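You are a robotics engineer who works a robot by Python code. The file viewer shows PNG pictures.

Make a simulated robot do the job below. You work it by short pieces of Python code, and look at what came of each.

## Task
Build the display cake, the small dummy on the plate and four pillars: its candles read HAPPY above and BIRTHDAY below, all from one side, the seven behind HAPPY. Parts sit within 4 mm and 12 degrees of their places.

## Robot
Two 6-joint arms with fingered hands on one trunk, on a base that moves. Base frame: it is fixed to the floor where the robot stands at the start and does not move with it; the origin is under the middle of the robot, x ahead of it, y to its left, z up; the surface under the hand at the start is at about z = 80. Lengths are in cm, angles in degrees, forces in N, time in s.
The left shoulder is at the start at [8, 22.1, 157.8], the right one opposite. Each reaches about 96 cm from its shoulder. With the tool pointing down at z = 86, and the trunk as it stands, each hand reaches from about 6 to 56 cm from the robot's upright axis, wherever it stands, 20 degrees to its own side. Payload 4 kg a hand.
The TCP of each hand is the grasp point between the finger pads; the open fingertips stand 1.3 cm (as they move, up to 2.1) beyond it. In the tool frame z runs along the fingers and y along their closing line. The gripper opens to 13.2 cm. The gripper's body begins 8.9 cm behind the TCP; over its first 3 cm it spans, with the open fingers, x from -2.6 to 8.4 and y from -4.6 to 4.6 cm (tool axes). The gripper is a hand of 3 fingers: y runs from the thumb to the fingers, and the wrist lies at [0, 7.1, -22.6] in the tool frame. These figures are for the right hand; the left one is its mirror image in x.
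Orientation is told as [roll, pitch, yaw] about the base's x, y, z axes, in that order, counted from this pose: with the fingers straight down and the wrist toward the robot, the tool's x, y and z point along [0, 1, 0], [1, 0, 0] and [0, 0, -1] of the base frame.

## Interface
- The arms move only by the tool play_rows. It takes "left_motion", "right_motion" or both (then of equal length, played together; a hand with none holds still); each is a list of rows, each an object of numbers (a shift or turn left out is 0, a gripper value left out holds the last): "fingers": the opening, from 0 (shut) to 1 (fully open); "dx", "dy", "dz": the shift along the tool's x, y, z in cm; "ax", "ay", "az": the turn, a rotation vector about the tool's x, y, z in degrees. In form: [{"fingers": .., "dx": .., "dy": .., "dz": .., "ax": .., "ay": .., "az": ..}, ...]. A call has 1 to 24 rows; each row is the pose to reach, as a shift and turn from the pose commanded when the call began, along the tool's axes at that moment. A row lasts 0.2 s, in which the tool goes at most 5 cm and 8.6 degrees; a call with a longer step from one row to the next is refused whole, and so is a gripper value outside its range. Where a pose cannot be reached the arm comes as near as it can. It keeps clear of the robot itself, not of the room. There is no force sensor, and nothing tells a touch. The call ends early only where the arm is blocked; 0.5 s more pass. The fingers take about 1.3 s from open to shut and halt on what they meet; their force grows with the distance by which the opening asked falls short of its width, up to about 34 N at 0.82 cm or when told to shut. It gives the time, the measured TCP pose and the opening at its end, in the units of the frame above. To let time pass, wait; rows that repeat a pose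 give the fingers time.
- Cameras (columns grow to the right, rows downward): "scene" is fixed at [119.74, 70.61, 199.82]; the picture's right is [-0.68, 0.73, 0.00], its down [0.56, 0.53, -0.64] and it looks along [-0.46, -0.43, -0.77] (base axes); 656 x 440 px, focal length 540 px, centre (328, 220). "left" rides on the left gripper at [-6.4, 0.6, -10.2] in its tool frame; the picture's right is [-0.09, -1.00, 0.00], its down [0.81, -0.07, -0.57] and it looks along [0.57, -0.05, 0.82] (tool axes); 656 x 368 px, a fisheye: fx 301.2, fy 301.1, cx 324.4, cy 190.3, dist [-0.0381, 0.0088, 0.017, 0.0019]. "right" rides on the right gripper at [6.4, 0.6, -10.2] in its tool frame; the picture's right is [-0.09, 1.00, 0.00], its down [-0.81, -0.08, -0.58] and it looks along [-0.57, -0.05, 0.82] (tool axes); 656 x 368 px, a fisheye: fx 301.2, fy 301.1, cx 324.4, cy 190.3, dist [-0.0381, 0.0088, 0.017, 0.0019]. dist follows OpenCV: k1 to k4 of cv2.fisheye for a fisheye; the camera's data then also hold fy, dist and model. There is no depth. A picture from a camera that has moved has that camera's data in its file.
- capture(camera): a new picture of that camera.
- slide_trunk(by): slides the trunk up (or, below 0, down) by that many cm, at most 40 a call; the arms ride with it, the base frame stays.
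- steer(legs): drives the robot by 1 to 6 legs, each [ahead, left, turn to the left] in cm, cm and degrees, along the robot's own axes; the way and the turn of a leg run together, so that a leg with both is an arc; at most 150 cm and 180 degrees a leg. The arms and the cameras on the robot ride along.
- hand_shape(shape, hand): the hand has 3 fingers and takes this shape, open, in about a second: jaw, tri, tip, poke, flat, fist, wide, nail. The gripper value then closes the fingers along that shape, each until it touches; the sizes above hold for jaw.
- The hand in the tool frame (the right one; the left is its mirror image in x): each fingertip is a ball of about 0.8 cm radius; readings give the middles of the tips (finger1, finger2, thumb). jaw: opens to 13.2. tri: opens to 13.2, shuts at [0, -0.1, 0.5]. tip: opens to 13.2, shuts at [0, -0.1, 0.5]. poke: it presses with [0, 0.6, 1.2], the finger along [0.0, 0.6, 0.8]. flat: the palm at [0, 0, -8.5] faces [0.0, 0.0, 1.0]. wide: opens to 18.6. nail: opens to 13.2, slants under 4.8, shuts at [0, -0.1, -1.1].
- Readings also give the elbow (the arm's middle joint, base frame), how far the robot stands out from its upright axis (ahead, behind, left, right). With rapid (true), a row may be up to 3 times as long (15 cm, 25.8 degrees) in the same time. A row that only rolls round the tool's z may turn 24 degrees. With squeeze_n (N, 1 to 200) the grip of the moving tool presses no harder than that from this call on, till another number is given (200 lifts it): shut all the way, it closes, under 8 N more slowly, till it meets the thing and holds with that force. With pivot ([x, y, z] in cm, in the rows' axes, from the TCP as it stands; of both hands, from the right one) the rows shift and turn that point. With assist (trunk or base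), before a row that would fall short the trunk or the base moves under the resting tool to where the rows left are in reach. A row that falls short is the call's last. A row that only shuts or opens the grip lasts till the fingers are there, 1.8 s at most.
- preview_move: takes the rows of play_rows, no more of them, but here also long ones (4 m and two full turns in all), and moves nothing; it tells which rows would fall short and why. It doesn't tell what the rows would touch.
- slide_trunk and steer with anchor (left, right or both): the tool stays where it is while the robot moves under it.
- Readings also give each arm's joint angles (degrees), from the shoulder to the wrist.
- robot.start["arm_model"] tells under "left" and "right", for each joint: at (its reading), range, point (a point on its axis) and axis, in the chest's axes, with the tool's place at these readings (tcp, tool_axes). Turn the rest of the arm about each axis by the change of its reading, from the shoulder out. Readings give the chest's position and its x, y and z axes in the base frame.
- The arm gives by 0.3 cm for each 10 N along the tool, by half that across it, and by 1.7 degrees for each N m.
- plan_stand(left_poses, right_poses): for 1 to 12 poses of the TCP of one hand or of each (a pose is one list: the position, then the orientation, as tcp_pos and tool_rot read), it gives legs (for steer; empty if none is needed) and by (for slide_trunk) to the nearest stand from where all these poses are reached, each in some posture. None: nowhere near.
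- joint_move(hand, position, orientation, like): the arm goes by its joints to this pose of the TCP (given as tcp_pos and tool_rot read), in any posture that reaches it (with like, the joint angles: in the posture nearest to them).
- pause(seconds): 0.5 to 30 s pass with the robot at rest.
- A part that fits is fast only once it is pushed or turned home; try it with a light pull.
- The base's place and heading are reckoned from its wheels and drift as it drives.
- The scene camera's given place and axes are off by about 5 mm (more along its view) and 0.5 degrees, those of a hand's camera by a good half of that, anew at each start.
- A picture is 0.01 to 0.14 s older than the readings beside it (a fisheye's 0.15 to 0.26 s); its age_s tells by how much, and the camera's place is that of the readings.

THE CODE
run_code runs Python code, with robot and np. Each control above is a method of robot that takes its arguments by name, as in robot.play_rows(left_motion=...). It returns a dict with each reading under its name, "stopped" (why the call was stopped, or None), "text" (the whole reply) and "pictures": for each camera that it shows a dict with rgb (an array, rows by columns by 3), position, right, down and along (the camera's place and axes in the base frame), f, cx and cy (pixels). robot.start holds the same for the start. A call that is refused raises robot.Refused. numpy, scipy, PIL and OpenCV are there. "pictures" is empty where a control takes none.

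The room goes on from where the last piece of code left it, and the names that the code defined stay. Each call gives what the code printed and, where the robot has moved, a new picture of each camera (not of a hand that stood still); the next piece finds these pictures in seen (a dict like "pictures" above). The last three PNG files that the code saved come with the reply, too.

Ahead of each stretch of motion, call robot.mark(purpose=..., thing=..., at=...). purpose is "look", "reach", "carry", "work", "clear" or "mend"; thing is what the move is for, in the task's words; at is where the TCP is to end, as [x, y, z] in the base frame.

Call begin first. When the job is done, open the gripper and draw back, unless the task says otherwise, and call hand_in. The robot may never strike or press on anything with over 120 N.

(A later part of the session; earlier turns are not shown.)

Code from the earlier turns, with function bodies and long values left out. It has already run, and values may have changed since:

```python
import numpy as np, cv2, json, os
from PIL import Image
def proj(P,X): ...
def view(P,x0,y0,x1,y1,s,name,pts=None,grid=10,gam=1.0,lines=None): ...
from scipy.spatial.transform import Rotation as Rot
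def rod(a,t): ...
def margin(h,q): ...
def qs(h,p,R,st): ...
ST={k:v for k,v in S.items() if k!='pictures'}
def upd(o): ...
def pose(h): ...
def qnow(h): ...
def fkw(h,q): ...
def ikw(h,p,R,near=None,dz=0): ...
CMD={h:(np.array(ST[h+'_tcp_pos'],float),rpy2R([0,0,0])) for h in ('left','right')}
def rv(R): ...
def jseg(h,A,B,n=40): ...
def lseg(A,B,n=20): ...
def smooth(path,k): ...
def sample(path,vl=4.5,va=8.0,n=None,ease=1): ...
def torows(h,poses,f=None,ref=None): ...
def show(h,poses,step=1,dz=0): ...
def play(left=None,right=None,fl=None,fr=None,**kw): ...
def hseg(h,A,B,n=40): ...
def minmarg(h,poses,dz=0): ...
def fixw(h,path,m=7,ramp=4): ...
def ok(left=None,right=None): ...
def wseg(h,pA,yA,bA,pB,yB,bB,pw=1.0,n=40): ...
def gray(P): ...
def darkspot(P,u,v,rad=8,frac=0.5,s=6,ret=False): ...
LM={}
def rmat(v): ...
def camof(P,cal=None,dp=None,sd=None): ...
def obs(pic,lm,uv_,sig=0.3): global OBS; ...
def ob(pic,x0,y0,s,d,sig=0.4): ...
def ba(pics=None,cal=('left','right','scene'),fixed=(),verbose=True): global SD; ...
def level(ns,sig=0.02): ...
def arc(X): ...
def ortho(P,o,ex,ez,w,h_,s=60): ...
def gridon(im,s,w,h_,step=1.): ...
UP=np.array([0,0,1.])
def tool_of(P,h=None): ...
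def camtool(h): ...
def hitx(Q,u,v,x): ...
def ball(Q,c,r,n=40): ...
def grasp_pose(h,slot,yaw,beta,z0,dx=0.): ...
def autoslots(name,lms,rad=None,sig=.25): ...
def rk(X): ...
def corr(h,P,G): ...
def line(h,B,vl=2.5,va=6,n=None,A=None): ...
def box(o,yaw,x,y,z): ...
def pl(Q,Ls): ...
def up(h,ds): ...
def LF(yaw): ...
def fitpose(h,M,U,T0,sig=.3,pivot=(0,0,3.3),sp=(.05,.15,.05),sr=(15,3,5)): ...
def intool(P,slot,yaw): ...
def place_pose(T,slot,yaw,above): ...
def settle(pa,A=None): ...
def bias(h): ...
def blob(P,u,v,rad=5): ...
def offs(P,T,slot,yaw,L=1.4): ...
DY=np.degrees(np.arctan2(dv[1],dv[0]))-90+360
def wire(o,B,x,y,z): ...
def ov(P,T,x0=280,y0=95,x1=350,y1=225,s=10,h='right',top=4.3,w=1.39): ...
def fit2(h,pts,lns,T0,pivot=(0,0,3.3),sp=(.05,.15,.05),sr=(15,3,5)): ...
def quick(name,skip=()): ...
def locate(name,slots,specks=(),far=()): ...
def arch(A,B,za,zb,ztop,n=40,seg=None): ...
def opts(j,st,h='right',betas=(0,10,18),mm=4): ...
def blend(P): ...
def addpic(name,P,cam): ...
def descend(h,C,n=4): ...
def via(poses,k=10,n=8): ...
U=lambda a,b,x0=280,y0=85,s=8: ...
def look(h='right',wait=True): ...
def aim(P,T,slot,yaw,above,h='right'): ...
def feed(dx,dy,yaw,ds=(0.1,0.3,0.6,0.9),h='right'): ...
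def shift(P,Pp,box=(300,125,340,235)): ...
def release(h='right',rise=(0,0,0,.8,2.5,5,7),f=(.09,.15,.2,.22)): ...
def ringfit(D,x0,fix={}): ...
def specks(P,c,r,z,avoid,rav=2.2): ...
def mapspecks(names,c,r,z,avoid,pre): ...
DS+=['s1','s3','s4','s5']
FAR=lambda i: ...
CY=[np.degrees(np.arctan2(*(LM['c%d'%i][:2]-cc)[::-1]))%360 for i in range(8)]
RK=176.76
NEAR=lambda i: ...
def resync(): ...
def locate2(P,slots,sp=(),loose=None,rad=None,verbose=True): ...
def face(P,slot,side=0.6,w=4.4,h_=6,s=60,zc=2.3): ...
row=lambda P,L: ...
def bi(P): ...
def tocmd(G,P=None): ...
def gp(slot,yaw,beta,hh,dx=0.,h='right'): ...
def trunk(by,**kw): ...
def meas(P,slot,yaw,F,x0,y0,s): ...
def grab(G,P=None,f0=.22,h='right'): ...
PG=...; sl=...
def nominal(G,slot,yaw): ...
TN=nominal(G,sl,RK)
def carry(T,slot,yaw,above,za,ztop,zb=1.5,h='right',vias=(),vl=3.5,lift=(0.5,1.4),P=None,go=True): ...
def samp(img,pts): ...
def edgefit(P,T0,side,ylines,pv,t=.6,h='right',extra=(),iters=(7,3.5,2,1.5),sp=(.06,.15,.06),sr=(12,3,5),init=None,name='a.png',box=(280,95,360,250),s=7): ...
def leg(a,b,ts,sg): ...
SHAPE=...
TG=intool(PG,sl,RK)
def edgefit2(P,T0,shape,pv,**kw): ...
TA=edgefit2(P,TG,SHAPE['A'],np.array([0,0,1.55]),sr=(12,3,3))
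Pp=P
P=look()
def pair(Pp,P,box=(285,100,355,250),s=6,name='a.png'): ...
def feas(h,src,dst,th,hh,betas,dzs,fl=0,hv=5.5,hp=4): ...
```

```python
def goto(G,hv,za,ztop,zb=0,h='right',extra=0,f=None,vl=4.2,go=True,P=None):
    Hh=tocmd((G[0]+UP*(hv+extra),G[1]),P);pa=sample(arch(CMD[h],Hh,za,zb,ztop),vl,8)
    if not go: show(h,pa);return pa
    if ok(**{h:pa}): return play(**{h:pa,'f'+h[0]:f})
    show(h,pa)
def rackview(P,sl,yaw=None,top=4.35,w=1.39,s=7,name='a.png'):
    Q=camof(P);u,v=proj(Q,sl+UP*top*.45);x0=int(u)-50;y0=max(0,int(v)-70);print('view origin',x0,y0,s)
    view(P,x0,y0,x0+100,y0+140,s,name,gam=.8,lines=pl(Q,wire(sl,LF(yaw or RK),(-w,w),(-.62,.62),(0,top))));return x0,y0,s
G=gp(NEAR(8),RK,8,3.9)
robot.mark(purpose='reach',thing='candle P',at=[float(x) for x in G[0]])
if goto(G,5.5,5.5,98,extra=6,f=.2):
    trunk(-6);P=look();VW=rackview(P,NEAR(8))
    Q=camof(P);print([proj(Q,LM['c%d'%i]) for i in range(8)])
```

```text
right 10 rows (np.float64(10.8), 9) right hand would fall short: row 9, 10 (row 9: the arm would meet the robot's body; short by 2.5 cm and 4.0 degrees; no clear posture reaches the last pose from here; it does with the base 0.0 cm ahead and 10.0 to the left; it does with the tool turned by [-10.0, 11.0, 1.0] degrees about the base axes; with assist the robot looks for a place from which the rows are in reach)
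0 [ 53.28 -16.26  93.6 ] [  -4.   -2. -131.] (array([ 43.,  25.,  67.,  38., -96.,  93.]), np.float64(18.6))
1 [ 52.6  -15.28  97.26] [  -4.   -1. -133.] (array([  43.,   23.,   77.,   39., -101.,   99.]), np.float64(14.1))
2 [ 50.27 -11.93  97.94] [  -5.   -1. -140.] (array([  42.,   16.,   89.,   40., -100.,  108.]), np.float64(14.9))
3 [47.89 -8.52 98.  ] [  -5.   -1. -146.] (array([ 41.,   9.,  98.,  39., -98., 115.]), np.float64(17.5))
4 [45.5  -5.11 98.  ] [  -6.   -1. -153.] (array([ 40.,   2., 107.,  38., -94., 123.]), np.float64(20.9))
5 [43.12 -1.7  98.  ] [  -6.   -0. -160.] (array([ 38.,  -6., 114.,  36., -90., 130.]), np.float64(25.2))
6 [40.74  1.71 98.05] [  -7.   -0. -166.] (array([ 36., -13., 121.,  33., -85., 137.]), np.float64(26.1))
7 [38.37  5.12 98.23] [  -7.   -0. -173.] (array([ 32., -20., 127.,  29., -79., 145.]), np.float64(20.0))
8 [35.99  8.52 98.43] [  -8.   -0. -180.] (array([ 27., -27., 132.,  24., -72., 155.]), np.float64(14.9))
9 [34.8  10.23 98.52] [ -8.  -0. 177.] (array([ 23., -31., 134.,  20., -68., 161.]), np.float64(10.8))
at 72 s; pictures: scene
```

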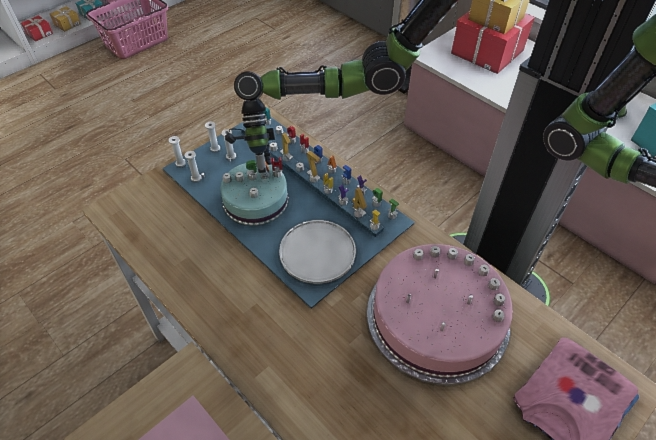

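```python
def pv(h,poses):
    path=[CMD[h]]
    for B in poses: path+=jseg(h,path[-1],B,8)[1:]
    return robot.preview_move(**{h+'_motion':torows(h,path[1:][:24])})['text'].split('\n')[0]
for j0 in (5,12,18,25,35,50):
    s=''
    for j1 in (-20,-25,-30,-35,-40):
        t=pv('right',[fkw('right',np.array([j0,j1,100-j1,20,-65,150.]))]);s+=' %s'%('ok' if t.startswith('every') else 'BODY' if 'body' in t else '?')
    print(j0,s)
for dz in (6,0,-6):
  for b in (0,4,8):
    G=gp(NEAR(8),RK,b,3.9);print(dz,b,[ikw('right',G[0]+UP*d,G[1],dz=dz).round(0) for d in (0,5,9)])
```

```text
5  ok ok ok ok ok
12  ok ok ok BODY BODY
18  ok BODY BODY BODY BODY
25  ok BODY BODY BODY BODY
35  ok BODY BODY BODY BODY
50  ok BODY BODY BODY BODY
6 0 [array([ 13., -29., 104.,  11., -36., 163.]), array([ 13., -31., 114.,  10., -43., 165.]), array([ 13., -32., 121.,   9., -50., 166.])]
6 4 [array([ 18., -28., 103.,  21., -39., 154.]), array([ 18., -31., 113.,  18., -46., 158.]), array([ 18., -32., 121.,  16., -52., 160.])]
6 8 [array([ 23., -28., 103.,  29., -42., 147.]), array([ 23., -30., 113.,  25., -49., 152.]), array([ 23., -31., 120.,  23., -55., 155.])]
0 0 [array([ 13., -32., 116.,   9., -45., 165.]), array([ 13., -33., 125.,   8., -53., 167.]), array([ 13., -33., 131.,   8., -59., 168.])]
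0 4 [array([ 18., -31., 115.,  18., -47., 158.]), array([ 18., -32., 124.,  16., -55., 161.]), array([ 18., -32., 131.,  15., -61., 163.])]
0 8 [array([ 23., -30., 114.,  25., -50., 152.]), array([ 23., -31., 123.,  22., -58., 156.]), array([ 23., -31., 130.,  21., -64., 159.])]
-6 0 [array([ 13., -33., 126.,   8., -54., 167.]), array([ 13., -33., 134.,   7., -63., 169.]), array([ 13., -31., 141.,   7., -70., 170.])]
-6 4 [array([ 18., -32., 126.,  15., -56., 162.]), array([ 18., -32., 134.,  14., -65., 164.]), array([ 18., -31., 140.,  13., -72., 166.])]
-6 8 [array([ 23., -31., 125.,  22., -59., 157.]), array([ 23., -31., 133.,  20., -67., 161.]), array([ 23., -30., 139.,  20., -74., 163.])]
at 72 s; pictures: scene
```

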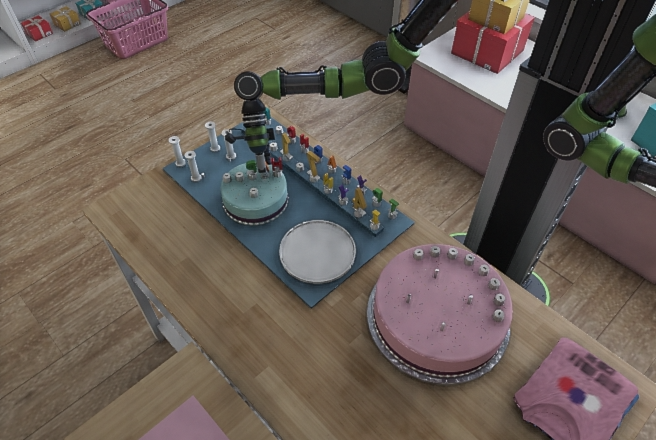

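```python
for j0 in (9,15,20,30,45,70):
    lo,hi=-42,-15
    for _ in range(4):
        j1=(lo+hi)/2;t=pv('right',[fkw('right',np.array([j0,j1,100-j1,20,-65,150.]))])
        if t.startswith('every'): hi=j1
        else: lo=j1
    print(j0,hi)
```

```text
9 -35.25
15 -25.125
20 -21.75
30 -21.75
45 -21.75
70 -40.3125
at 72 s; pictures: scene
```

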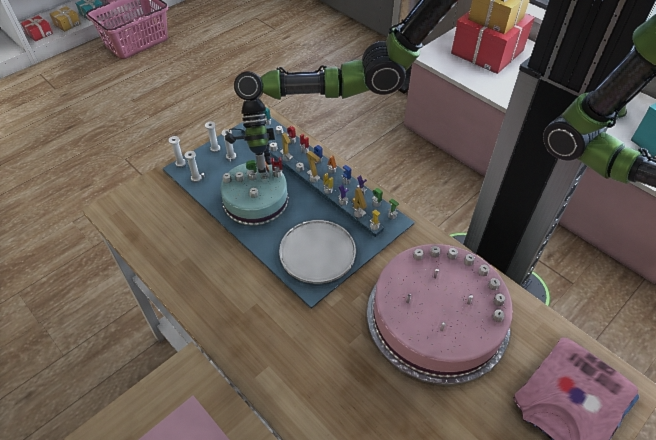

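```python
def elb(q): return q[1]-np.interp(q[0],[0,5,9,15,20,52,70],[-66,-48,-35,-25,-21.7,-21.7,-40])
def marg2(h,q): return min(margin(h,q).min(),(q[2]-18)/2,elb(q)*2+3)
def minmarg(h,poses,dz=0):
    m=[]
    for p,R in poses:
        q=ikw(h,p,R,dz=dz); m.append(-99 if q is None else marg2(h,q))
    return round(float(min(m)),1),int(np.argmin(m))
J2={'p':(NEAR(8),LM['d3'],DY,3.9,(3,6,10)),'y':(FAR(6),LM['d4'],DY,3.3,(0,4,8)),'Y':(NEAR(7),LM['c7'],CY[7],3.3,(0,4,8)),'A':(NEAR(5),LM['c6'],CY[6],1.55,(0,5,10)),
'D':(NEAR(2),LM['c5'],CY[5],4.0,(6,10)),'H':(NEAR(3),LM['c4'],CY[4],2.35,(5,12,18)),'T':(NEAR(9),LM['c3'],CY[3],4.0,(0,6)),'R':(NEAR(0),LM['c2'],CY[2],3.9,(4,10)),'I':(FAR(8),LM['c1'],CY[1],4.0,(0,6)),'B':(NEAR(4),LM['c0'],CY[0],2.4,(10,18))}
def opts2(j,st,h='right',mm=4):
    s,dst,th,hh,betas=J2[j];out=[]
    for fl in (0,180):
        for b in betas:
            Qs=[];m=99
            for pt,y,hv in ((s,RK,5),(dst,th,3.3)):
                G=gp(pt,y+fl,b,hh,h=h)
                for d in (0,hv):
                    o=qs(h,G[0]+UP*d,G[1],st)
                    m=min(m,marg2(h,o[0]) if o else -99)
                    if m<mm: break
                    Qs.append(o[0])
                if m<mm or abs(Qs[-1][5]-Qs[-2][5])>60: m=-99;break
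            if m>=mm: out.append((round(abs(Qs[1][5]-Qs[3][5])),fl,b,round(m)))
    return sorted(out)
import itertools
res=[]
for psi,by,back,cz in itertools.product((-24,-12,0,12,24),(22,27,32,37,42,47),(0,5),(157.7,151,144)):
    bx=1.3+0.056*by-back-(11*np.cos(np.radians(psi))+12*abs(np.sin(np.radians(psi)))-11)
    st=(bx,by,psi,cz);r={j:opts2(j,st) for j in J2};res.append((st,{j:o[0] for j,o in r.items() if o}))
for j in J2: print(j,sum(j in r for _,r in res),sorted([(r[j][0],np.round(st,0).tolist()) for st,r in res if j in r])[:4])
for st,r in sorted(res,key=lambda x:-sum(1 if v[0]<130 else .6 for v in x[1].values()))[:16]: print(np.round(st,1),{j:v for j,v in r.items()})
```

```text
p 42 [(48, [-1.0, 37.0, 24.0, 144.0]), (50, [-0.0, 42.0, 24.0, 144.0]), (51, [-1.0, 37.0, 24.0, 151.0]), (63, [-6.0, 37.0, 24.0, 144.0])]
y 17 [(59, [-1.0, 32.0, 24.0, 144.0]), (60, [-1.0, 37.0, 24.0, 144.0]), (64, [-1.0, 32.0, 24.0, 151.0]), (64, [1.0, 37.0, 12.0, 144.0])]
Y 122 [(0, [-6.0, 37.0, 24.0, 144.0]), (0, [-6.0, 37.0, 24.0, 151.0]), (0, [-6.0, 37.0, 24.0, 158.0]), (0, [-5.0, 42.0, 24.0, 144.0])]
A 132 [(1, [-6.0, 22.0, -24.0, 151.0]), (1, [-6.0, 27.0, -24.0, 144.0]), (2, [-6.0, 27.0, -24.0, 151.0]), (2, [-6.0, 27.0, -24.0, 158.0])]
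D 84 [(253, [-1.0, 22.0, 24.0, 158.0]), (256, [-1.0, 27.0, 24.0, 158.0]), (257, [0.0, 22.0, 12.0, 158.0]), (259, [1.0, 27.0, 12.0, 158.0])]
H 171 [(225, [-1.0, 22.0, 24.0, 158.0]), (225, [-1.0, 27.0, 24.0, 158.0]), (227, [-1.0, 32.0, 24.0, 158.0]), (229, [-1.0, 37.0, 24.0, 158.0])]
T 109 [(20, [-1.0, 22.0, 24.0, 144.0]), (21, [-1.0, 22.0, 24.0, 151.0]), (21, [-1.0, 22.0, 24.0, 158.0]), (21, [0.0, 22.0, 12.0, 144.0])]
R 77 [(131, [1.0, 32.0, -12.0, 151.0]), (132, [-6.0, 22.0, 24.0, 158.0]), (134, [3.0, 27.0, 0.0, 158.0]), (137, [-2.0, 32.0, 0.0, 151.0])]
I 55 [(75, [-1.0, 22.0, 24.0, 151.0]), (78, [3.0, 22.0, 0.0, 144.0]), (79, [1.0, 27.0, 12.0, 151.0]), (80, [-6.0, 22.0, 24.0, 144.0])]
B 77 [(135, [-1.0, 47.0, 0.0, 158.0]), (136, [2.0, 47.0, -12.0, 158.0]), (139, [-4.0, 42.0, 12.0, 158.0]), (139, [-1.0, 42.0, 0.0, 158.0])]
[ -6.1  27.   24.  151. ] {'y': (77, 0, 4, 4), 'A': (39, 0, 10, 5), 'D': (277, 0, 6, 12), 'H': (250, 0, 5, 18), 'T': (37, 0, 0, 22), 'R': (147, 180, 10, 5), 'I': (84, 0, 0, 8), 'B': (173, 0, 18, 11)}
[  0.8  32.  -12.  151. ] {'Y': (22, 0, 8, 9), 'A': (26, 0, 0, 5), 'D': (288, 0, 6, 7), 'H': (262, 0, 5, 34), 'T': (39, 0, 0, 17), 'R': (131, 180, 10, 8), 'I': (86, 0, 0, 7)}
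[  2.5  22.    0.  144. ] {'p': (256, 0, 3, 12), 'y': (273, 0, 0, 5), 'Y': (317, 0, 0, 12), 'D': (282, 0, 6, 20), 'H': (260, 0, 12, 25), 'T': (23, 0, 0, 16), 'R': (212, 0, 4, 11), 'I': (78, 0, 6, 9)}
[  0.8  32.  -12.  144. ] {'Y': (20, 0, 8, 5), 'D': (295, 0, 6, 6), 'H': (273, 0, 5, 31), 'T': (36, 0, 0, 14), 'R': (220, 0, 10, 17), 'I': (81, 0, 0, 7), 'B': (194, 0, 18, 10)}
[  3.1  32.    0.  151. ] {'y': (76, 0, 4, 7), 'D': (275, 0, 6, 13), 'H': (248, 0, 5, 34), 'T': (36, 0, 0, 22), 'R': (149, 180, 10, 5), 'I': (83, 0, 0, 7), 'B': (172, 0, 18, 10)}
[ -1.9  32.    0.  151. ] {'A': (30, 0, 10, 8), 'D': (285, 0, 6, 8), 'H': (259, 0, 5, 34), 'T': (39, 0, 0, 16), 'R': (137, 180, 10, 7), 'I': (86, 0, 0, 9), 'B': (177, 0, 18, 8)}
[ -4.2  32.   12.  151. ] {'A': (34, 0, 10, 9), 'D': (282, 0, 6, 7), 'H': (255, 0, 5, 32), 'T': (43, 0, 0, 13), 'R': (200, 0, 10, 8), 'I': (87, 0, 0, 6), 'B': (177, 0, 18, 12)}
[ -1.9  32.    0.  157.7] {'Y': (28, 0, 0, 5), 'A': (33, 0, 10, 12), 'D': (276, 0, 6, 9), 'H': (247, 0, 5, 27), 'T': (42, 0, 0, 20), 'I': (99, 0, 6, 7)}
[  0.3  22.   12.  151. ] {'p': (244, 0, 3, 17), 'Y': (317, 0, 0, 9), 'D': (267, 0, 6, 23), 'H': (243, 0, 5, 33), 'T': (22, 0, 0, 21), 'R': (150, 180, 10, 4), 'I': (80, 0, 6, 8)}
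[  0.6  27.   12.  151. ] {'p': (260, 0, 3, 9), 'D': (269, 0, 6, 19), 'H': (243, 0, 5, 28), 'T': (27, 0, 0, 20), 'R': (153, 180, 10, 8), 'I': (79, 0, 0, 7), 'B': (167, 0, 18, 10)}
[ -1.4  22.   24.  151. ] {'p': (248, 0, 3, 15), 'D': (263, 0, 6, 10), 'H': (238, 0, 5, 14), 'T': (21, 0, 0, 19), 'R': (157, 180, 10, 8), 'I': (75, 0, 0, 7), 'B': (161, 0, 18, 6)}
[ -6.4  22.   24.  144. ] {'p': (266, 0, 3, 7), 'D': (284, 0, 6, 15), 'H': (262, 0, 5, 23), 'T': (27, 0, 0, 15), 'R': (214, 0, 10, 10), 'I': (80, 0, 6, 4), 'B': (185, 0, 18, 6)}
[  3.1  32.    0.  157.7] {'A': (44, 0, 10, 8), 'D': (266, 0, 6, 15), 'H': (236, 0, 5, 29), 'T': (38, 0, 0, 28), 'R': (184, 0, 4, 7), 'I': (88, 0, 0, 9)}
[ -6.1  27.   24.  157.7] {'A': (42, 0, 10, 9), 'D': (268, 0, 6, 14), 'H': (238, 0, 5, 18), 'T': (39, 0, 0, 26), 'R': (185, 0, 4, 6), 'I': (89, 0, 0, 8)}
[  1.1  37.  -12.  151. ] {'Y': (15, 0, 8, 12), 'A': (26, 0, 10, 14), 'H': (263, 0, 5, 30), 'T': (47, 0, 0, 4), 'R': (206, 0, 4, 5), 'B': (181, 0, 18, 14)}
[  0.8  32.   12.  157.7] {'A': (48, 0, 10, 9), 'D': (262, 0, 6, 15), 'H': (231, 0, 5, 25), 'T': (43, 0, 0, 23), 'I': (90, 0, 0, 11), 'B': (147, 180, 10, 5)}
at 72 s; pictures: none, as the robot has not moved
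```

```python
for st in [(3.3,36.6,0,150.8),(3.3,36.6,0,157.7),(3.3,36.6,0,143),(1.2,36.6,12,146),(-.3,37,20,146),(-1,38,24,146),(-1,40,24,146),(-1,38,24,151),(-1,38,30,146),(3.1,32,0,151),(2.5,31,0,151),(2.9,29,0,148)]:
    print(st,{j:o[0] for j in J2 for o in [opts2(j,st)] if o})
st=(-1,38,24,146)
for j in 'pyYA':
    s,dst,th,hh,bs=J2[j];G=gp(s,RK,bs[1],hh);G2=gp(dst,th,bs[1],hh);print(j,[qs('right',g[0]+UP*d,g[1],st)[0].round(0) for g,d in((G,0),(G,9),(G2,0),(G2,7))])
for j0,j1 in ((55,-25),(60,-25),(60,-30),(65,-30),(55,-20)):
    print(j0,j1,pv('right',[fkw('right',np.array([j0,j1,100-j1,30,-75,140.]))])[:90])
```

```text
(3.3, 36.6, 0, 150.8) {'A': (38, 0, 10, 10), 'D': (278, 0, 6, 7), 'H': (250, 0, 5, 33), 'T': (50, 0, 0, 6), 'R': (199, 0, 4, 10), 'B': (175, 0, 18, 7)}
(3.3, 36.6, 0, 157.7) {'A': (41, 0, 10, 15), 'D': (269, 0, 6, 8), 'H': (237, 0, 5, 25), 'T': (54, 0, 0, 8), 'B': (146, 180, 10, 5)}
(3.3, 36.6, 0, 143) {'y': (67, 0, 4, 10), 'A': (35, 0, 10, 5), 'D': (287, 0, 6, 6), 'H': (263, 0, 5, 22), 'R': (214, 0, 10, 9)}
(1.2, 36.6, 12, 146) {'y': (64, 0, 4, 7), 'Y': (6, 0, 8, 10), 'A': (39, 0, 10, 9), 'D': (281, 0, 6, 7), 'H': (254, 0, 5, 22), 'R': (204, 0, 10, 8)}
(-0.3, 37, 20, 146) {'p': (51, 0, 10, 8), 'y': (63, 0, 0, 10), 'Y': (6, 0, 0, 17), 'A': (38, 0, 10, 12), 'D': (281, 0, 6, 4), 'H': (252, 0, 5, 12), 'R': (204, 0, 4, 6)}
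(-1, 38, 24, 146) {'p': (51, 0, 6, 10), 'y': (62, 0, 0, 5), 'Y': (7, 0, 0, 18), 'A': (36, 0, 10, 11), 'H': (252, 0, 5, 6)}
(-1, 40, 24, 146) {'p': (52, 0, 3, 9), 'Y': (6, 0, 0, 19), 'A': (34, 0, 10, 10), 'H': (254, 0, 5, 6)}
(-1, 38, 24, 151) {'p': (54, 0, 3, 5), 'Y': (7, 0, 0, 26), 'A': (38, 0, 10, 11), 'H': (243, 0, 5, 6), 'B': (168, 180, 18, 6)}
(-1, 38, 30, 146) {'p': (46, 0, 6, 9), 'Y': (10, 0, 0, 15)}
(3.1, 32, 0, 151) {'y': (76, 0, 4, 7), 'D': (275, 0, 6, 13), 'H': (248, 0, 5, 34), 'T': (36, 0, 0, 22), 'R': (149, 180, 10, 5), 'I': (83, 0, 0, 7), 'B': (172, 0, 18, 10)}
(2.5, 31, 0, 151) {'y': (77, 0, 4, 5), 'D': (276, 0, 6, 14), 'H': (249, 0, 5, 35), 'T': (34, 0, 0, 22), 'R': (148, 180, 10, 6), 'I': (82, 0, 0, 8), 'B': (172, 0, 18, 11)}
(2.9, 29, 0, 148) {'p': (265, 0, 3, 6), 'D': (278, 0, 6, 15), 'H': (253, 0, 5, 32), 'T': (29, 0, 0, 18), 'R': (155, 180, 10, 4), 'I': (79, 0, 0, 5), 'B': (177, 0, 18, 8)}
p [array([ 71., -32., 124.,  33., -67., 132.]), array([ 71., -32., 138.,  30., -80., 140.]), array([ 74.,  47.,  39.,  38., -98.,  81.]), array([  74.,   45.,   53.,   40., -109.,   90.])]
Traceback (most recent call last):
  File "code61", line 6, in <module>
    s,dst,th,hh,bs=J2[j];G=gp(s,RK,bs[1],hh);G2=gp(dst,th,bs[1],hh);print(j,[qs('right',g[0]+UP*d,g[1],st)[0].round(0) for g,d in((G,0),(G,9),(G2,0),(G2,7))])
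                                                                             ~~~~~~~~~~~~~~~~~~~~~~~~~~~~~^^^
IndexError: list index out of range
at 72 s; pictures: none, as the robot has not moved
```

```python
st=(-.3,37,20,146)
for j,b in (('p',8),('y',2),('Y',4),('A',8)):
    s,dst,th,hh,bs=J2[j];G=gp(s,RK,b,hh);G2=gp(dst,th,b,hh);print(j,[(lambda o:o[0].round(0) if o else None)(qs('right',g[0]+UP*d,g[1],st)) for g,d in((G,0),(G,9),(G2,0),(G2,7))])
def pvq(q):
    q0=qnow('right');mid=np.array(q,float);mid[1]=-5;mid[2]=105
    path=[fkw('right',q0+(mid-q0)*t) for t in np.linspace(0,1,6)[1:]]+[fkw('right',mid+(np.array(q)-mid)*t) for t in np.linspace(0,1,7)[1:]]
    return robot.preview_move(right_motion=torows('right',path))['text'].split('\n')[0]
for j0 in (50,55,60,65,70):
    print(j0,[('ok' if t.startswith('every') else 'BODY' if 'body' in t else t) for j1 in (-22,-26,-30,-34) for t in [pvq([j0,j1,100-j1,30,-75,140.])]])
```

```text
p [array([ 63., -33., 124.,  33., -65., 136.]), array([ 63., -33., 139.,  30., -79., 145.]), array([  68.,   45.,   41.,   38., -100.,   85.]), array([  68.,   44.,   55.,   40., -110.,   93.])]
y [array([ 59., -20., 118.,  25., -67., 142.]), array([ 59., -18., 131.,  23., -81., 149.]), array([ 68.,  50.,  31.,  39., -91.,  78.]), array([  68.,   47.,   49.,   40., -103.,   87.])]
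Y [array([ 73., -28., 120.,  34., -70., 126.]), array([ 73., -27., 135.,  32., -83., 135.]), array([  6.,  -9., 120.,  32., -87., 136.]), array([  6.,  -5., 129.,  33., -98., 142.])]
A [array([ 89.,  -9., 103.,  39., -84., 116.]), array([ 89.,  -8., 117.,  39., -95., 125.]), array([ -1., -16., 123.,  22., -73., 158.]), array([ -1., -12., 132.,  22., -85., 163.])]
50 ['ok', 'BODY', 'BODY', 'BODY']
55 ['ok', 'BODY', 'BODY', 'BODY']
60 ['ok', 'ok', 'BODY', 'BODY']
65 ['ok', 'ok', 'ok', 'ok']
70 ['ok', 'ok', 'ok', 'ok']
at 72 s; pictures: scene
```

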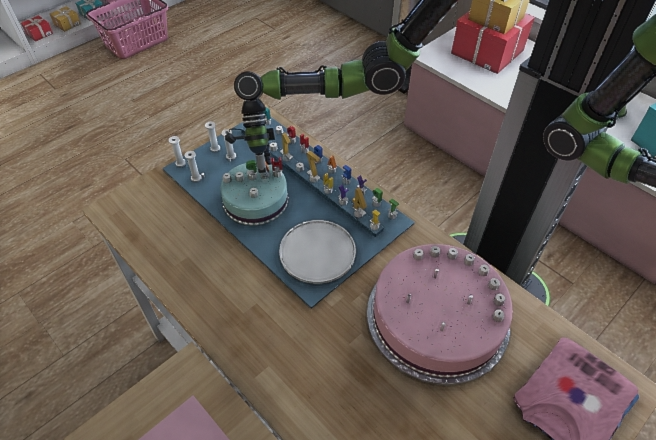

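```python
def one(pt,yaw,b,hh,st,hv=(0,5)):
    G=gp(pt,yaw,b,hh);Q_=[qs('right',G[0]+UP*d,G[1],st) for d in hv]
    if any(not o for o in Q_): return '-'
    return '%d(%d,%d,%d)'%(min(marg2('right',o[0]) for o in Q_),Q_[-1][0][0],Q_[-1][0][1],Q_[-1][0][5])
for by in (46,49,52):
  for bx in (4,1):
    for cz in (157.7,151):
        st=(bx,by,0,cz)
        print(st,'Dplace',[one(LM['c5'],CY[5],b,4.0,st) for b in (8,14)],'p pick',one(NEAR(8),RK,8,3.9,st,(0,9)),'Y',one(NEAR(7),RK,4,3.3,st,(0,9)),one(LM['c7'],CY[7],4,3.3,st),'A',one(NEAR(5),RK,8,1.55,st),one(LM['c6'],CY[6],8,1.55,st))
for cz in (157.7,151,144):
    st=(3.3,36.6,0,cz);print(cz,'D pick',[one(NEAR(2),RK,b,4.0,st) for b in (8,14)],'y',one(FAR(6),RK,3,3.3,st,(0,5,10)),one(LM['d4'],DY,3,3.3,st,(0,5)))
for cz in (157.7,151,147):
    st=(3.1,32,0,cz);print(cz,'p place',one(LM['d3'],DY,8,3.9,st,(0,5)),'y',one(FAR(6),RK,3,3.3,st,(0,5,10)),one(LM['d4'],DY,3,3.3,st,(0,5)))
```

```text
(4, 46, 0, 157.7) Dplace ['-4(-21,-19,176)', '0(-16,-19,172)'] p pick -1(47,-23,131) Y 14(54,-18,123) 32(-3,-7,121) A 25(68,1,109) 29(-9,-14,142)
(4, 46, 0, 151) Dplace ['-6(-21,-17,178)', '-4(-16,-17,176)'] p pick -1(47,-24,138) Y 14(54,-18,130) 23(-3,-5,128) A 32(68,0,116) 23(-9,-13,148)
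(1, 46, 0, 157.7) Dplace ['-2(-19,-15,174)', '1(-14,-14,170)'] p pick 5(42,-20,137) Y 14(49,-15,128) 32(-3,-2,121) A 24(64,3,112) 30(-8,-9,141)
(1, 46, 0, 151) Dplace ['-4(-19,-13,176)', '-2(-14,-12,174)'] p pick 5(42,-20,143) Y 15(49,-15,135) 23(-3,-1,127) A 32(63,1,119) 24(-8,-8,147)
(4, 49, 0, 157.7) Dplace ['2(-15,-20,169)', '6(-9,-20,165)'] p pick 5(52,-20,128) Y 29(58,-14,121) 29(1,-7,117) A 22(69,5,107) 34(-3,-14,137)
(4, 49, 0, 151) Dplace ['0(-15,-19,172)', '2(-9,-18,169)'] p pick 6(52,-20,134) Y 29(58,-14,127) 20(1,-5,124) A 30(69,3,115) 25(-3,-13,143)
(1, 49, 0, 157.7) Dplace ['4(-13,-16,167)', '7(-8,-15,164)'] p pick 11(47,-17,133) Y 24(53,-12,125) 29(1,-3,117) A 21(65,7,110) 34(-2,-10,137)
(1, 49, 0, 151) Dplace ['0(-13,-14,171)', '2(-8,-13,169)'] p pick 12(47,-17,139) Y 25(53,-11,132) 20(1,-1,124) A 29(65,5,117) 28(-2,-9,143)
(4, 52, 0, 157.7) Dplace ['10(-8,-21,161)', '13(-3,-20,158)'] p pick 21(56,-16,125) Y 33(61,-10,119) 25(6,-7,113) A 19(71,10,105) 35(2,-14,131)
(4, 52, 0, 151) Dplace ['6(-8,-20,165)', '8(-3,-19,163)'] p pick 21(56,-16,132) Y 31(61,-10,125) 17(6,-5,120) A 27(71,8,113) 25(2,-13,138)
(1, 52, 0, 157.7) Dplace ['10(-7,-17,161)', '13(-2,-15,158)'] p pick 18(51,-13,130) Y 32(56,-8,123) 26(5,-2,113) A 17(67,12,107) 39(2,-10,132)
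(1, 52, 0, 151) Dplace ['6(-7,-15,165)', '8(-2,-14,163)'] p pick 19(51,-13,136) Y 33(56,-8,129) 17(5,-1,120) A 26(67,10,116) 29(2,-9,138)
157.7 D pick ['18(72,14,106)', '14(73,18,107)'] y 8(26,-18,152) -
151 D pick ['27(72,12,113)', '23(73,16,115)'] y 9(26,-17,157) -
144 D pick ['19(72,13,121)', '16(73,16,123)'] y 9(26,-14,161) 10(43,46,92)
157.7 p place - y 8(17,-21,163) -
151 p place 13(40,36,95) y 5(17,-20,166) 8(39,40,90)
147 p place 10(40,36,100) y 3(17,-18,168) 14(39,39,94)
at 72 s; pictures: none, as the robot has not moved
```

```python
G=gp(NEAR(2),RK,8,4.0,dx=-0.1)
pa=goto(G,5,5.3,97,zb=3,go=False)
BL=(np.array([11.5,80.,96.3]),rod(UP,np.radians(14))@CMD['left'][1]);pl_=sample(lseg(CMD['left'],BL),n=len(pa));show('left',pl_[-1:])
robot.mark(purpose='reach',thing='candle D',at=[float(x) for x in G[0]])
if ok(left=pl_,right=pa):
    play(left=pl_,right=pa,fr=.21)
    P=look();VW=rackview(P,NEAR(2))
    Q=camof(P);print({k:proj(Q,LM[k]) for k in ('f0','f1','n1','d4','d3','d5','p0')})
```

```text
0 [ 53.28 -16.26  93.45] [  -4.   -2. -131.] (array([ 43.,  25.,  67.,  38., -96.,  93.]), np.float64(18.8))
1 [ 52.39 -16.72  96.79] [  -4.   -1. -133.] (array([  44.,   24.,   74.,   39., -100.,   97.]), np.float64(14.6))
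2 [ 49.49 -18.21  96.98] [  -5.   -1. -141.] (array([  48.,   22.,   78.,   40., -100.,  102.]), np.float64(15.3))
3 [ 46.58 -19.7   97.  ] [  -5.   -1. -148.] (array([ 52.,  19.,  82.,  40., -99., 105.]), np.float64(16.3))
4 [ 43.68 -21.18  97.  ] [  -6.   -0. -155.] (array([ 56.,  17.,  85.,  40., -98., 109.]), np.float64(17.4))
5 [ 40.78 -22.67  97.  ] [  -6.   -0. -163.] (array([ 60.,  16.,  87.,  40., -96., 112.]), np.float64(18.6))
6 [ 37.87 -24.16  97.  ] [  -7.   -0. -170.] (array([ 64.,  15.,  88.,  40., -95., 115.]), np.float64(19.9))
7 [ 34.97 -25.65  96.58] [  -7.   -0. -177.] (array([ 68.,  14.,  89.,  40., -93., 117.]), np.float64(21.9))
8 [ 32.77 -26.78  94.05] [ -8.  -0. 177.] (array([ 71.,  13.,  86.,  39., -89., 117.]), np.float64(26.2))
9 [ 32.7  -26.81  92.12] [ -8.  -0. 177.] (array([ 71.,  13.,  82.,  39., -86., 115.]), np.float64(28.7))
0 [11.5 80.  96.3] [  -5.   -5. -174.] (array([ 104.,  -29.,  131.,   36., -100.,   87.]), np.float64(2.7))
left 10 rows (2.7, 9) every row is in reach
right 10 rows (14.6, 1) every row is in reach
left t 75.3 at [11.58 79.99 96.15] [-5.3, -5.0, -174.6] err [ 0.08 -0.01 -0.15] [ 0.19  0.12 -0.22] gap 2.86 q [ 105.  -29.  131.   36. -101.   86.] chest [3.46, 36.96, 150.69]
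right t 75.3 at [ 32.61 -26.76  92.3 ] [-7.9, -0.3, 176.8] err [-0.09  0.05  0.18] [ 0.    0.19 -0.1 ] gap 2.77 q [ 72.  13.  83.  40. -87. 115.] chest [3.46, 36.96, 150.69]
view origin 268 25 7
{'f0': array([182.19,  21.61]), 'f1': array([207.23, 108.71]), 'n1': array([308.57,  -6.45]), 'd4': array([ 35.99, 230.35]), 'd3': array([ 63.34, 244.01]), 'd5': array([100.31, 285.4 ]), 'p0': array([-15.07,  91.09])}
at 76 s; pictures: scene, right, left, a.png
```

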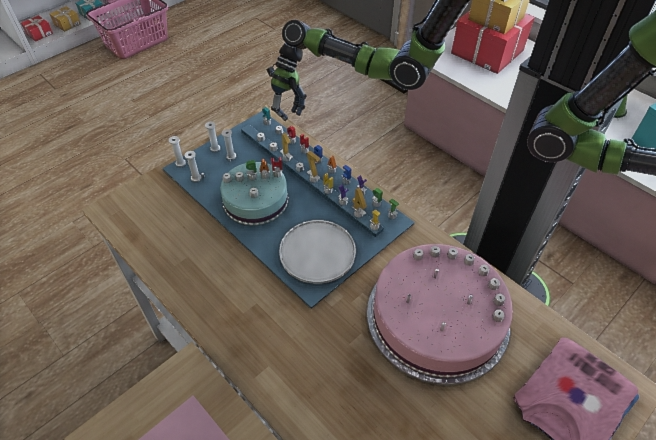

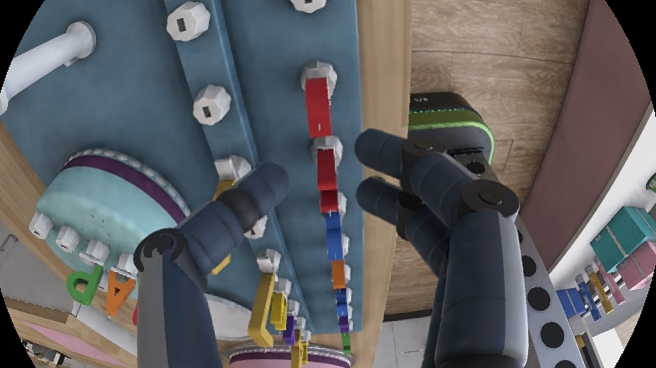

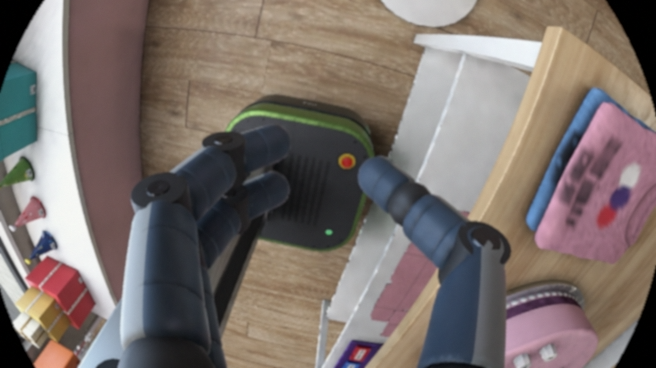

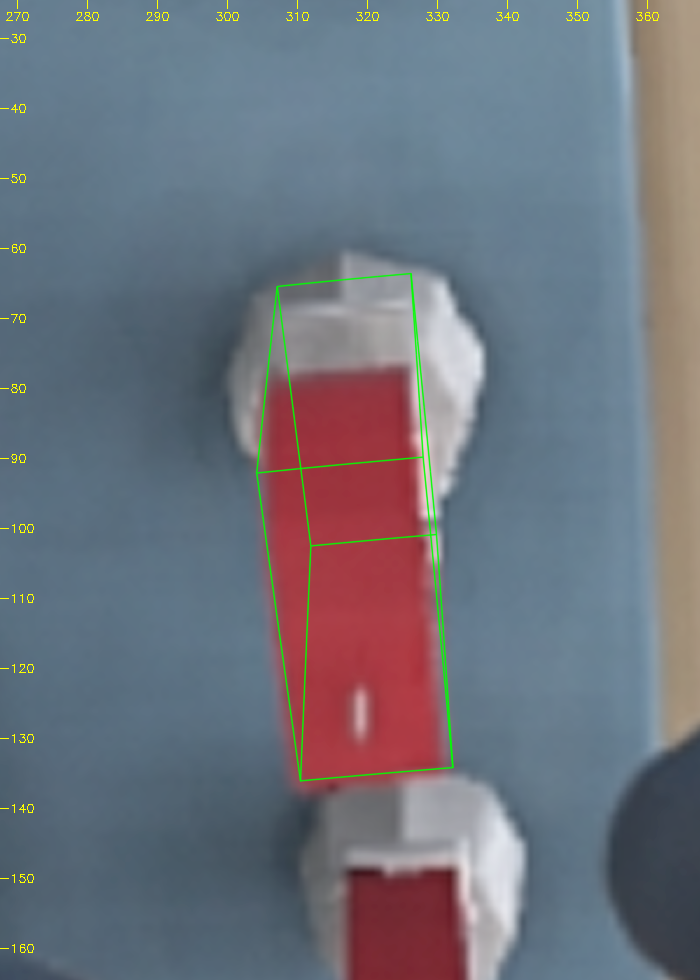

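```python
locate2(P,['f0','f1','d4','d3'],(),.2);LAST=P
E=meas(P,NEAR(2),RK,dict(a=((268,379),1.6),b=((411,365),1.6),c=((293,794),4.25),d=((442,780),4.25),w=((360,735),5.0),k=((345,252),-1.65)),*VW)
ey=np.mean([E[k][1] for k in 'cd']);ex=np.mean([E['c'][0]+1.31,E['d'][0]+1.31]);print(ex,ey)
if abs(ex)<.2 and abs(ey)<.2:
    sl=NEAR(2);G=gp(sl+LF(RK)@[ex*.5,ey,0],RK,8,4.0,dx=-.1)
    grab(G,f0=.21)
    PG=look(wait=False);locate2(PG,['f0','f1','n1'],(),.2);TG=intool(PG,sl,RK);print(TG[0],nominal(G,sl,RK)[0])
    view(PG,280,85,360,225,7,'b.png',gam=.8)
```

```text
R25 specks 0 marks 4 rms 0.04 DP [-0.08 -0.12 -0.08 -0.05  0.06 -0.07] sd [0.03 0.06 0.07]
a [1.25 0.59 1.6 ]
b [ 1.25 -0.64  1.6 ]
c [-1.38  0.62  4.25]
d [-1.38 -0.6   4.25]
w [-0.42 -0.03  5.  ]
k [ 1.3  -0.06 -1.65]
-0.0688152453904548 0.011041842012845249
right t 78.4 at [ 32.5  -26.66  87.09] [-7.9, -0.3, 176.8] err [-0.29  0.15  0.04] [-0.11  0.38 -0.09] gap 0.84 q [ 72.  14.  73.  40. -80. 109.] chest [3.46, 36.94, 150.69]
[[1.24, 1.01, 0.51], [-1.11, 1.13, 0.51], [-0.01, -1.32, 0.4]]
R26 specks 0 marks 2 rms 0.01 DP [-0.08 -0.18  0.   -0.03  0.01 -0.02] sd [0.05 0.05 0.05]
[ 0.7  -0.18  4.35] [ 0.69 -0.04  4.37]
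at 78 s; pictures: scene, right, b.png
```

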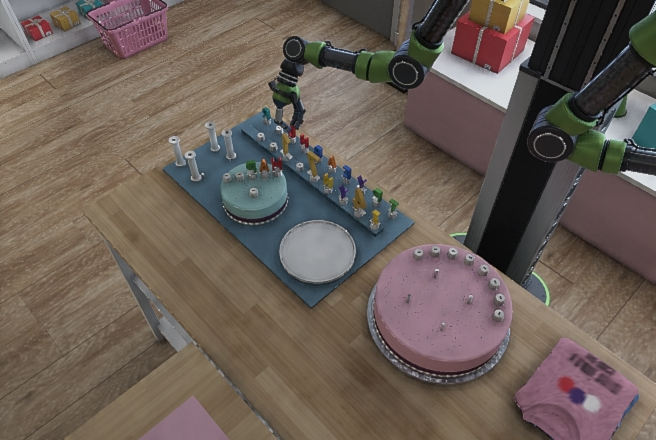

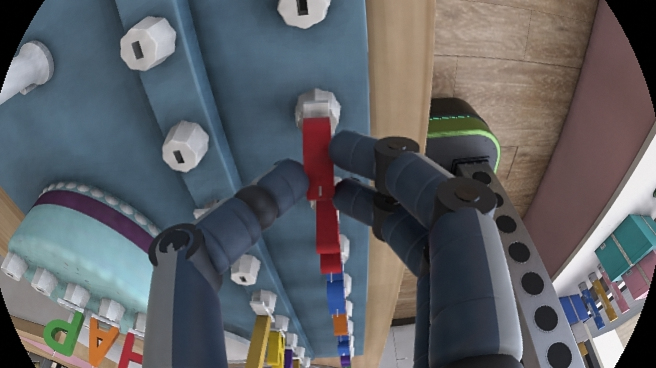

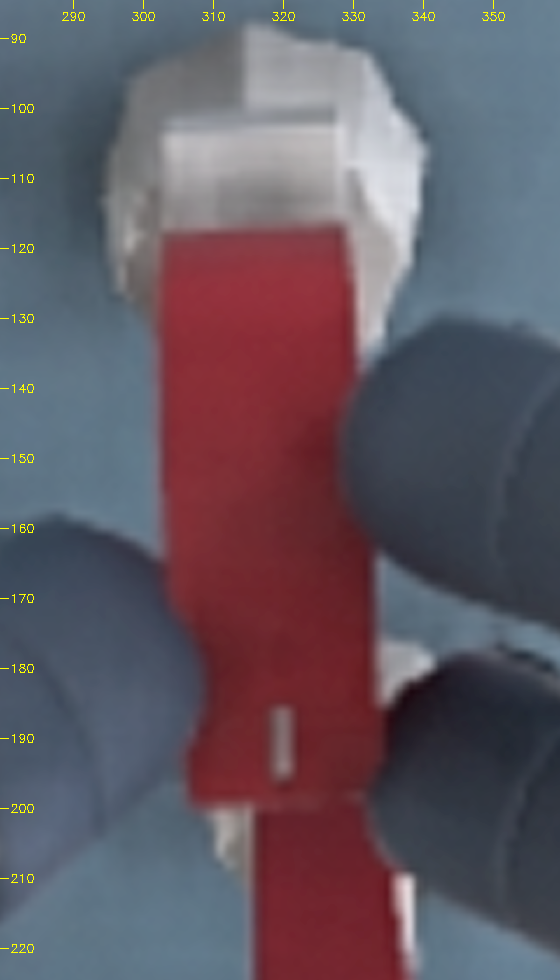

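```python
TGD=TG;PGD=PG
def route(h,pts,A=None,k=10):
    "pts: positions; the orientation turns evenly along the way to the last pose's"
    A=A or CMD[h];B=pts[-1];Ps=[A[0]]+[np.array(p,float) for p in pts[:-1]]+[B[0]]
    d=np.r_[0,np.cumsum([np.linalg.norm((b-a)[:2])+1e-6 for a,b in zip(Ps[:-1],Ps[1:])])];w=rv(B[1]@A[1].T)
    return via([(p,Rot.from_rotvec(w*t,degrees=True).as_matrix()@A[1]) for p,t in zip(Ps,d/d[-1])],k)
drive=np.array([0.0,15.4,0])
Hh=tocmd(place_pose(TG,LM['c5'],CY[5],4.6),PG);Hh=(Hh[0]-drive,Hh[1])
A=CMD['right'];A1=(A[0]+UP*1.4,A[1])
pa=up('right',[.5,1.4])+sample(route('right',[A[0]+UP*11,A[0]+[3,3,14],(44,-8,101.5),(46,10,101),Hh],A1),4.3,8)
show('right',pa,2);print(minmarg('right',pa))
robot.mark(purpose='carry',thing='candle D',at=[float(x) for x in LM['c5']+UP*4.4])
if ok(right=pa):
    play(right=pa);P=look();print(ST['right_fingertips'])
    pair(PG,P,(280,85,360,225),7)
```

```text
0 [ 32.79 -26.81  87.55] [ -8.   0. 177.] (array([ 71.,  14.,  74.,  40., -80., 110.]), np.float64(34.7))
2 [ 32.79 -26.81  90.48] [ -8.   0. 177.] (array([ 71.,  13.,  79.,  40., -84., 113.]), np.float64(30.8))
4 [ 33.42 -26.18  98.4 ] [ -8.   0. 177.] (array([ 70.,  13.,  92.,  40., -94., 122.]), np.float64(20.9))
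6 [ 37.64 -20.24 101.15] [  -8.    0. -179.] (array([ 62.,   9., 102.,  39., -96., 129.]), np.float64(18.7))
8 [ 41.38 -13.04 101.36] [  -8.    0. -174.] (array([ 53.,   4., 109.,  37., -94., 134.]), np.float64(20.5))
10 [ 44.26  -5.51 101.43] [  -8.    0. -170.] (array([ 42.,  -0., 114.,  35., -92., 139.]), np.float64(23.3))
12 [ 45.17   2.55 101.21] [  -8.    0. -166.] (array([ 31.,  -6., 120.,  32., -88., 144.]), np.float64(27.0))
14 [ 45.63  10.63 100.96] [  -8.    0. -161.] (array([ 17.,  -9., 123.,  28., -83., 151.]), np.float64(21.2))
16 [ 43.04  18.31 100.53] [  -8.    0. -157.] (array([  4., -15., 127.,  23., -78., 158.]), np.float64(14.2))
18 [ 41.    24.04 100.21] [  -8.    0. -154.] (array([ -8., -18., 129.,  18., -74., 165.]), np.float64(6.7))
(6.7, 18)
right 19 rows (6.7, 18) every row is in reach
right t 82.8 at [ 41.13  24.25 100.09] [-7.7, 0.4, -154.0] err [ 0.13  0.21 -0.12] [-0.02 -0.33 -0.14] gap 0.9 q [ -8. -19. 129.  18. -74. 166.] chest [3.4, 37.0, 150.71]
[[1.24, 1.01, 0.51], [-1.11, 1.13, 0.51], [-0.04, -1.3, 0.3]]
at 83 s; pictures: scene, right, a.png
```

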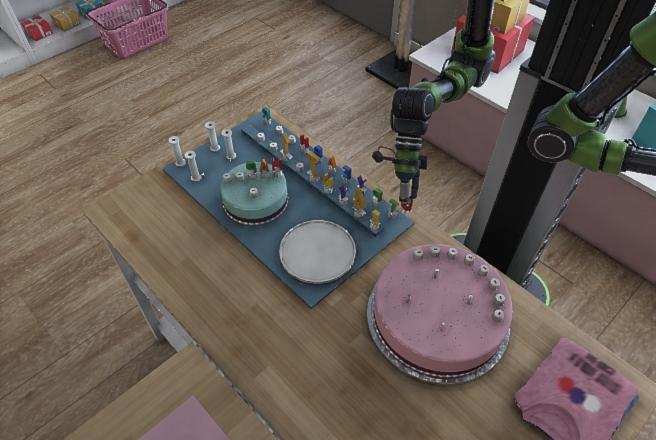

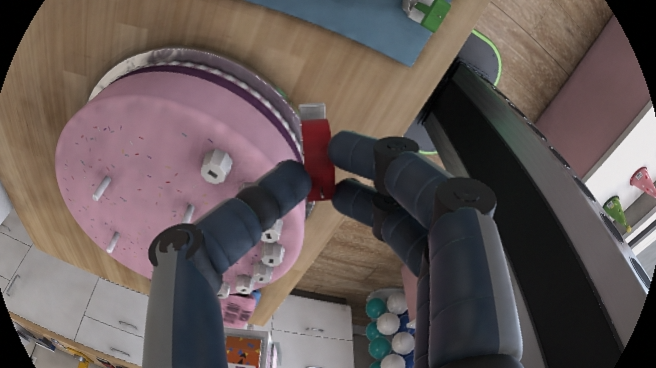

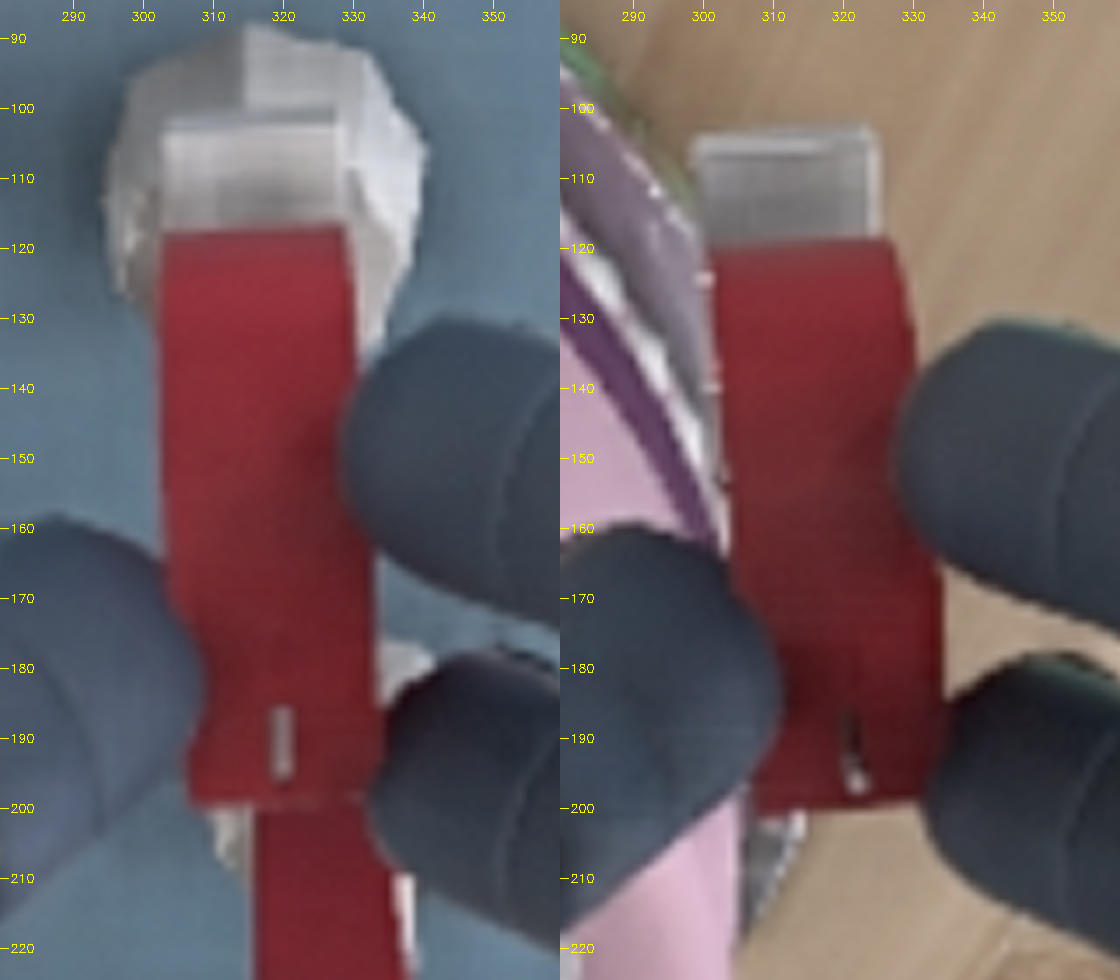

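```python
PD0=P
def drive_(dx,dy,turn=0,**kw):
    a=np.radians(ST['robot x, y, heading'][2]);o=upd(robot.steer(legs=[[float(dx*np.cos(a)+dy*np.sin(a)),float(-dx*np.sin(a)+dy*np.cos(a)),turn]],**kw))
    resync();print('t',ST['t'],'base',ST['robot x, y, heading'],pose('right')[0],pose('left')[0])
drive_(0,15.4)
P=look();PD1=P
view(PD0,80,135,300,310,6,'a.png',pts=[proj(camof(PD0),LM['c%d'%i]) for i in range(8)])
view(P,0,0,656,368,2.2,'b.png',grid=50,pts=[proj(camof(P),LM['c%d'%i]) for i in range(8)])
```

```text
t 85.2 base [3.36, 52.05, -0.5] [ 41.1   39.65 100.1 ] [11.63 95.45 96.  ]
at 86 s; pictures: scene, right, left, a.png, b.png
```

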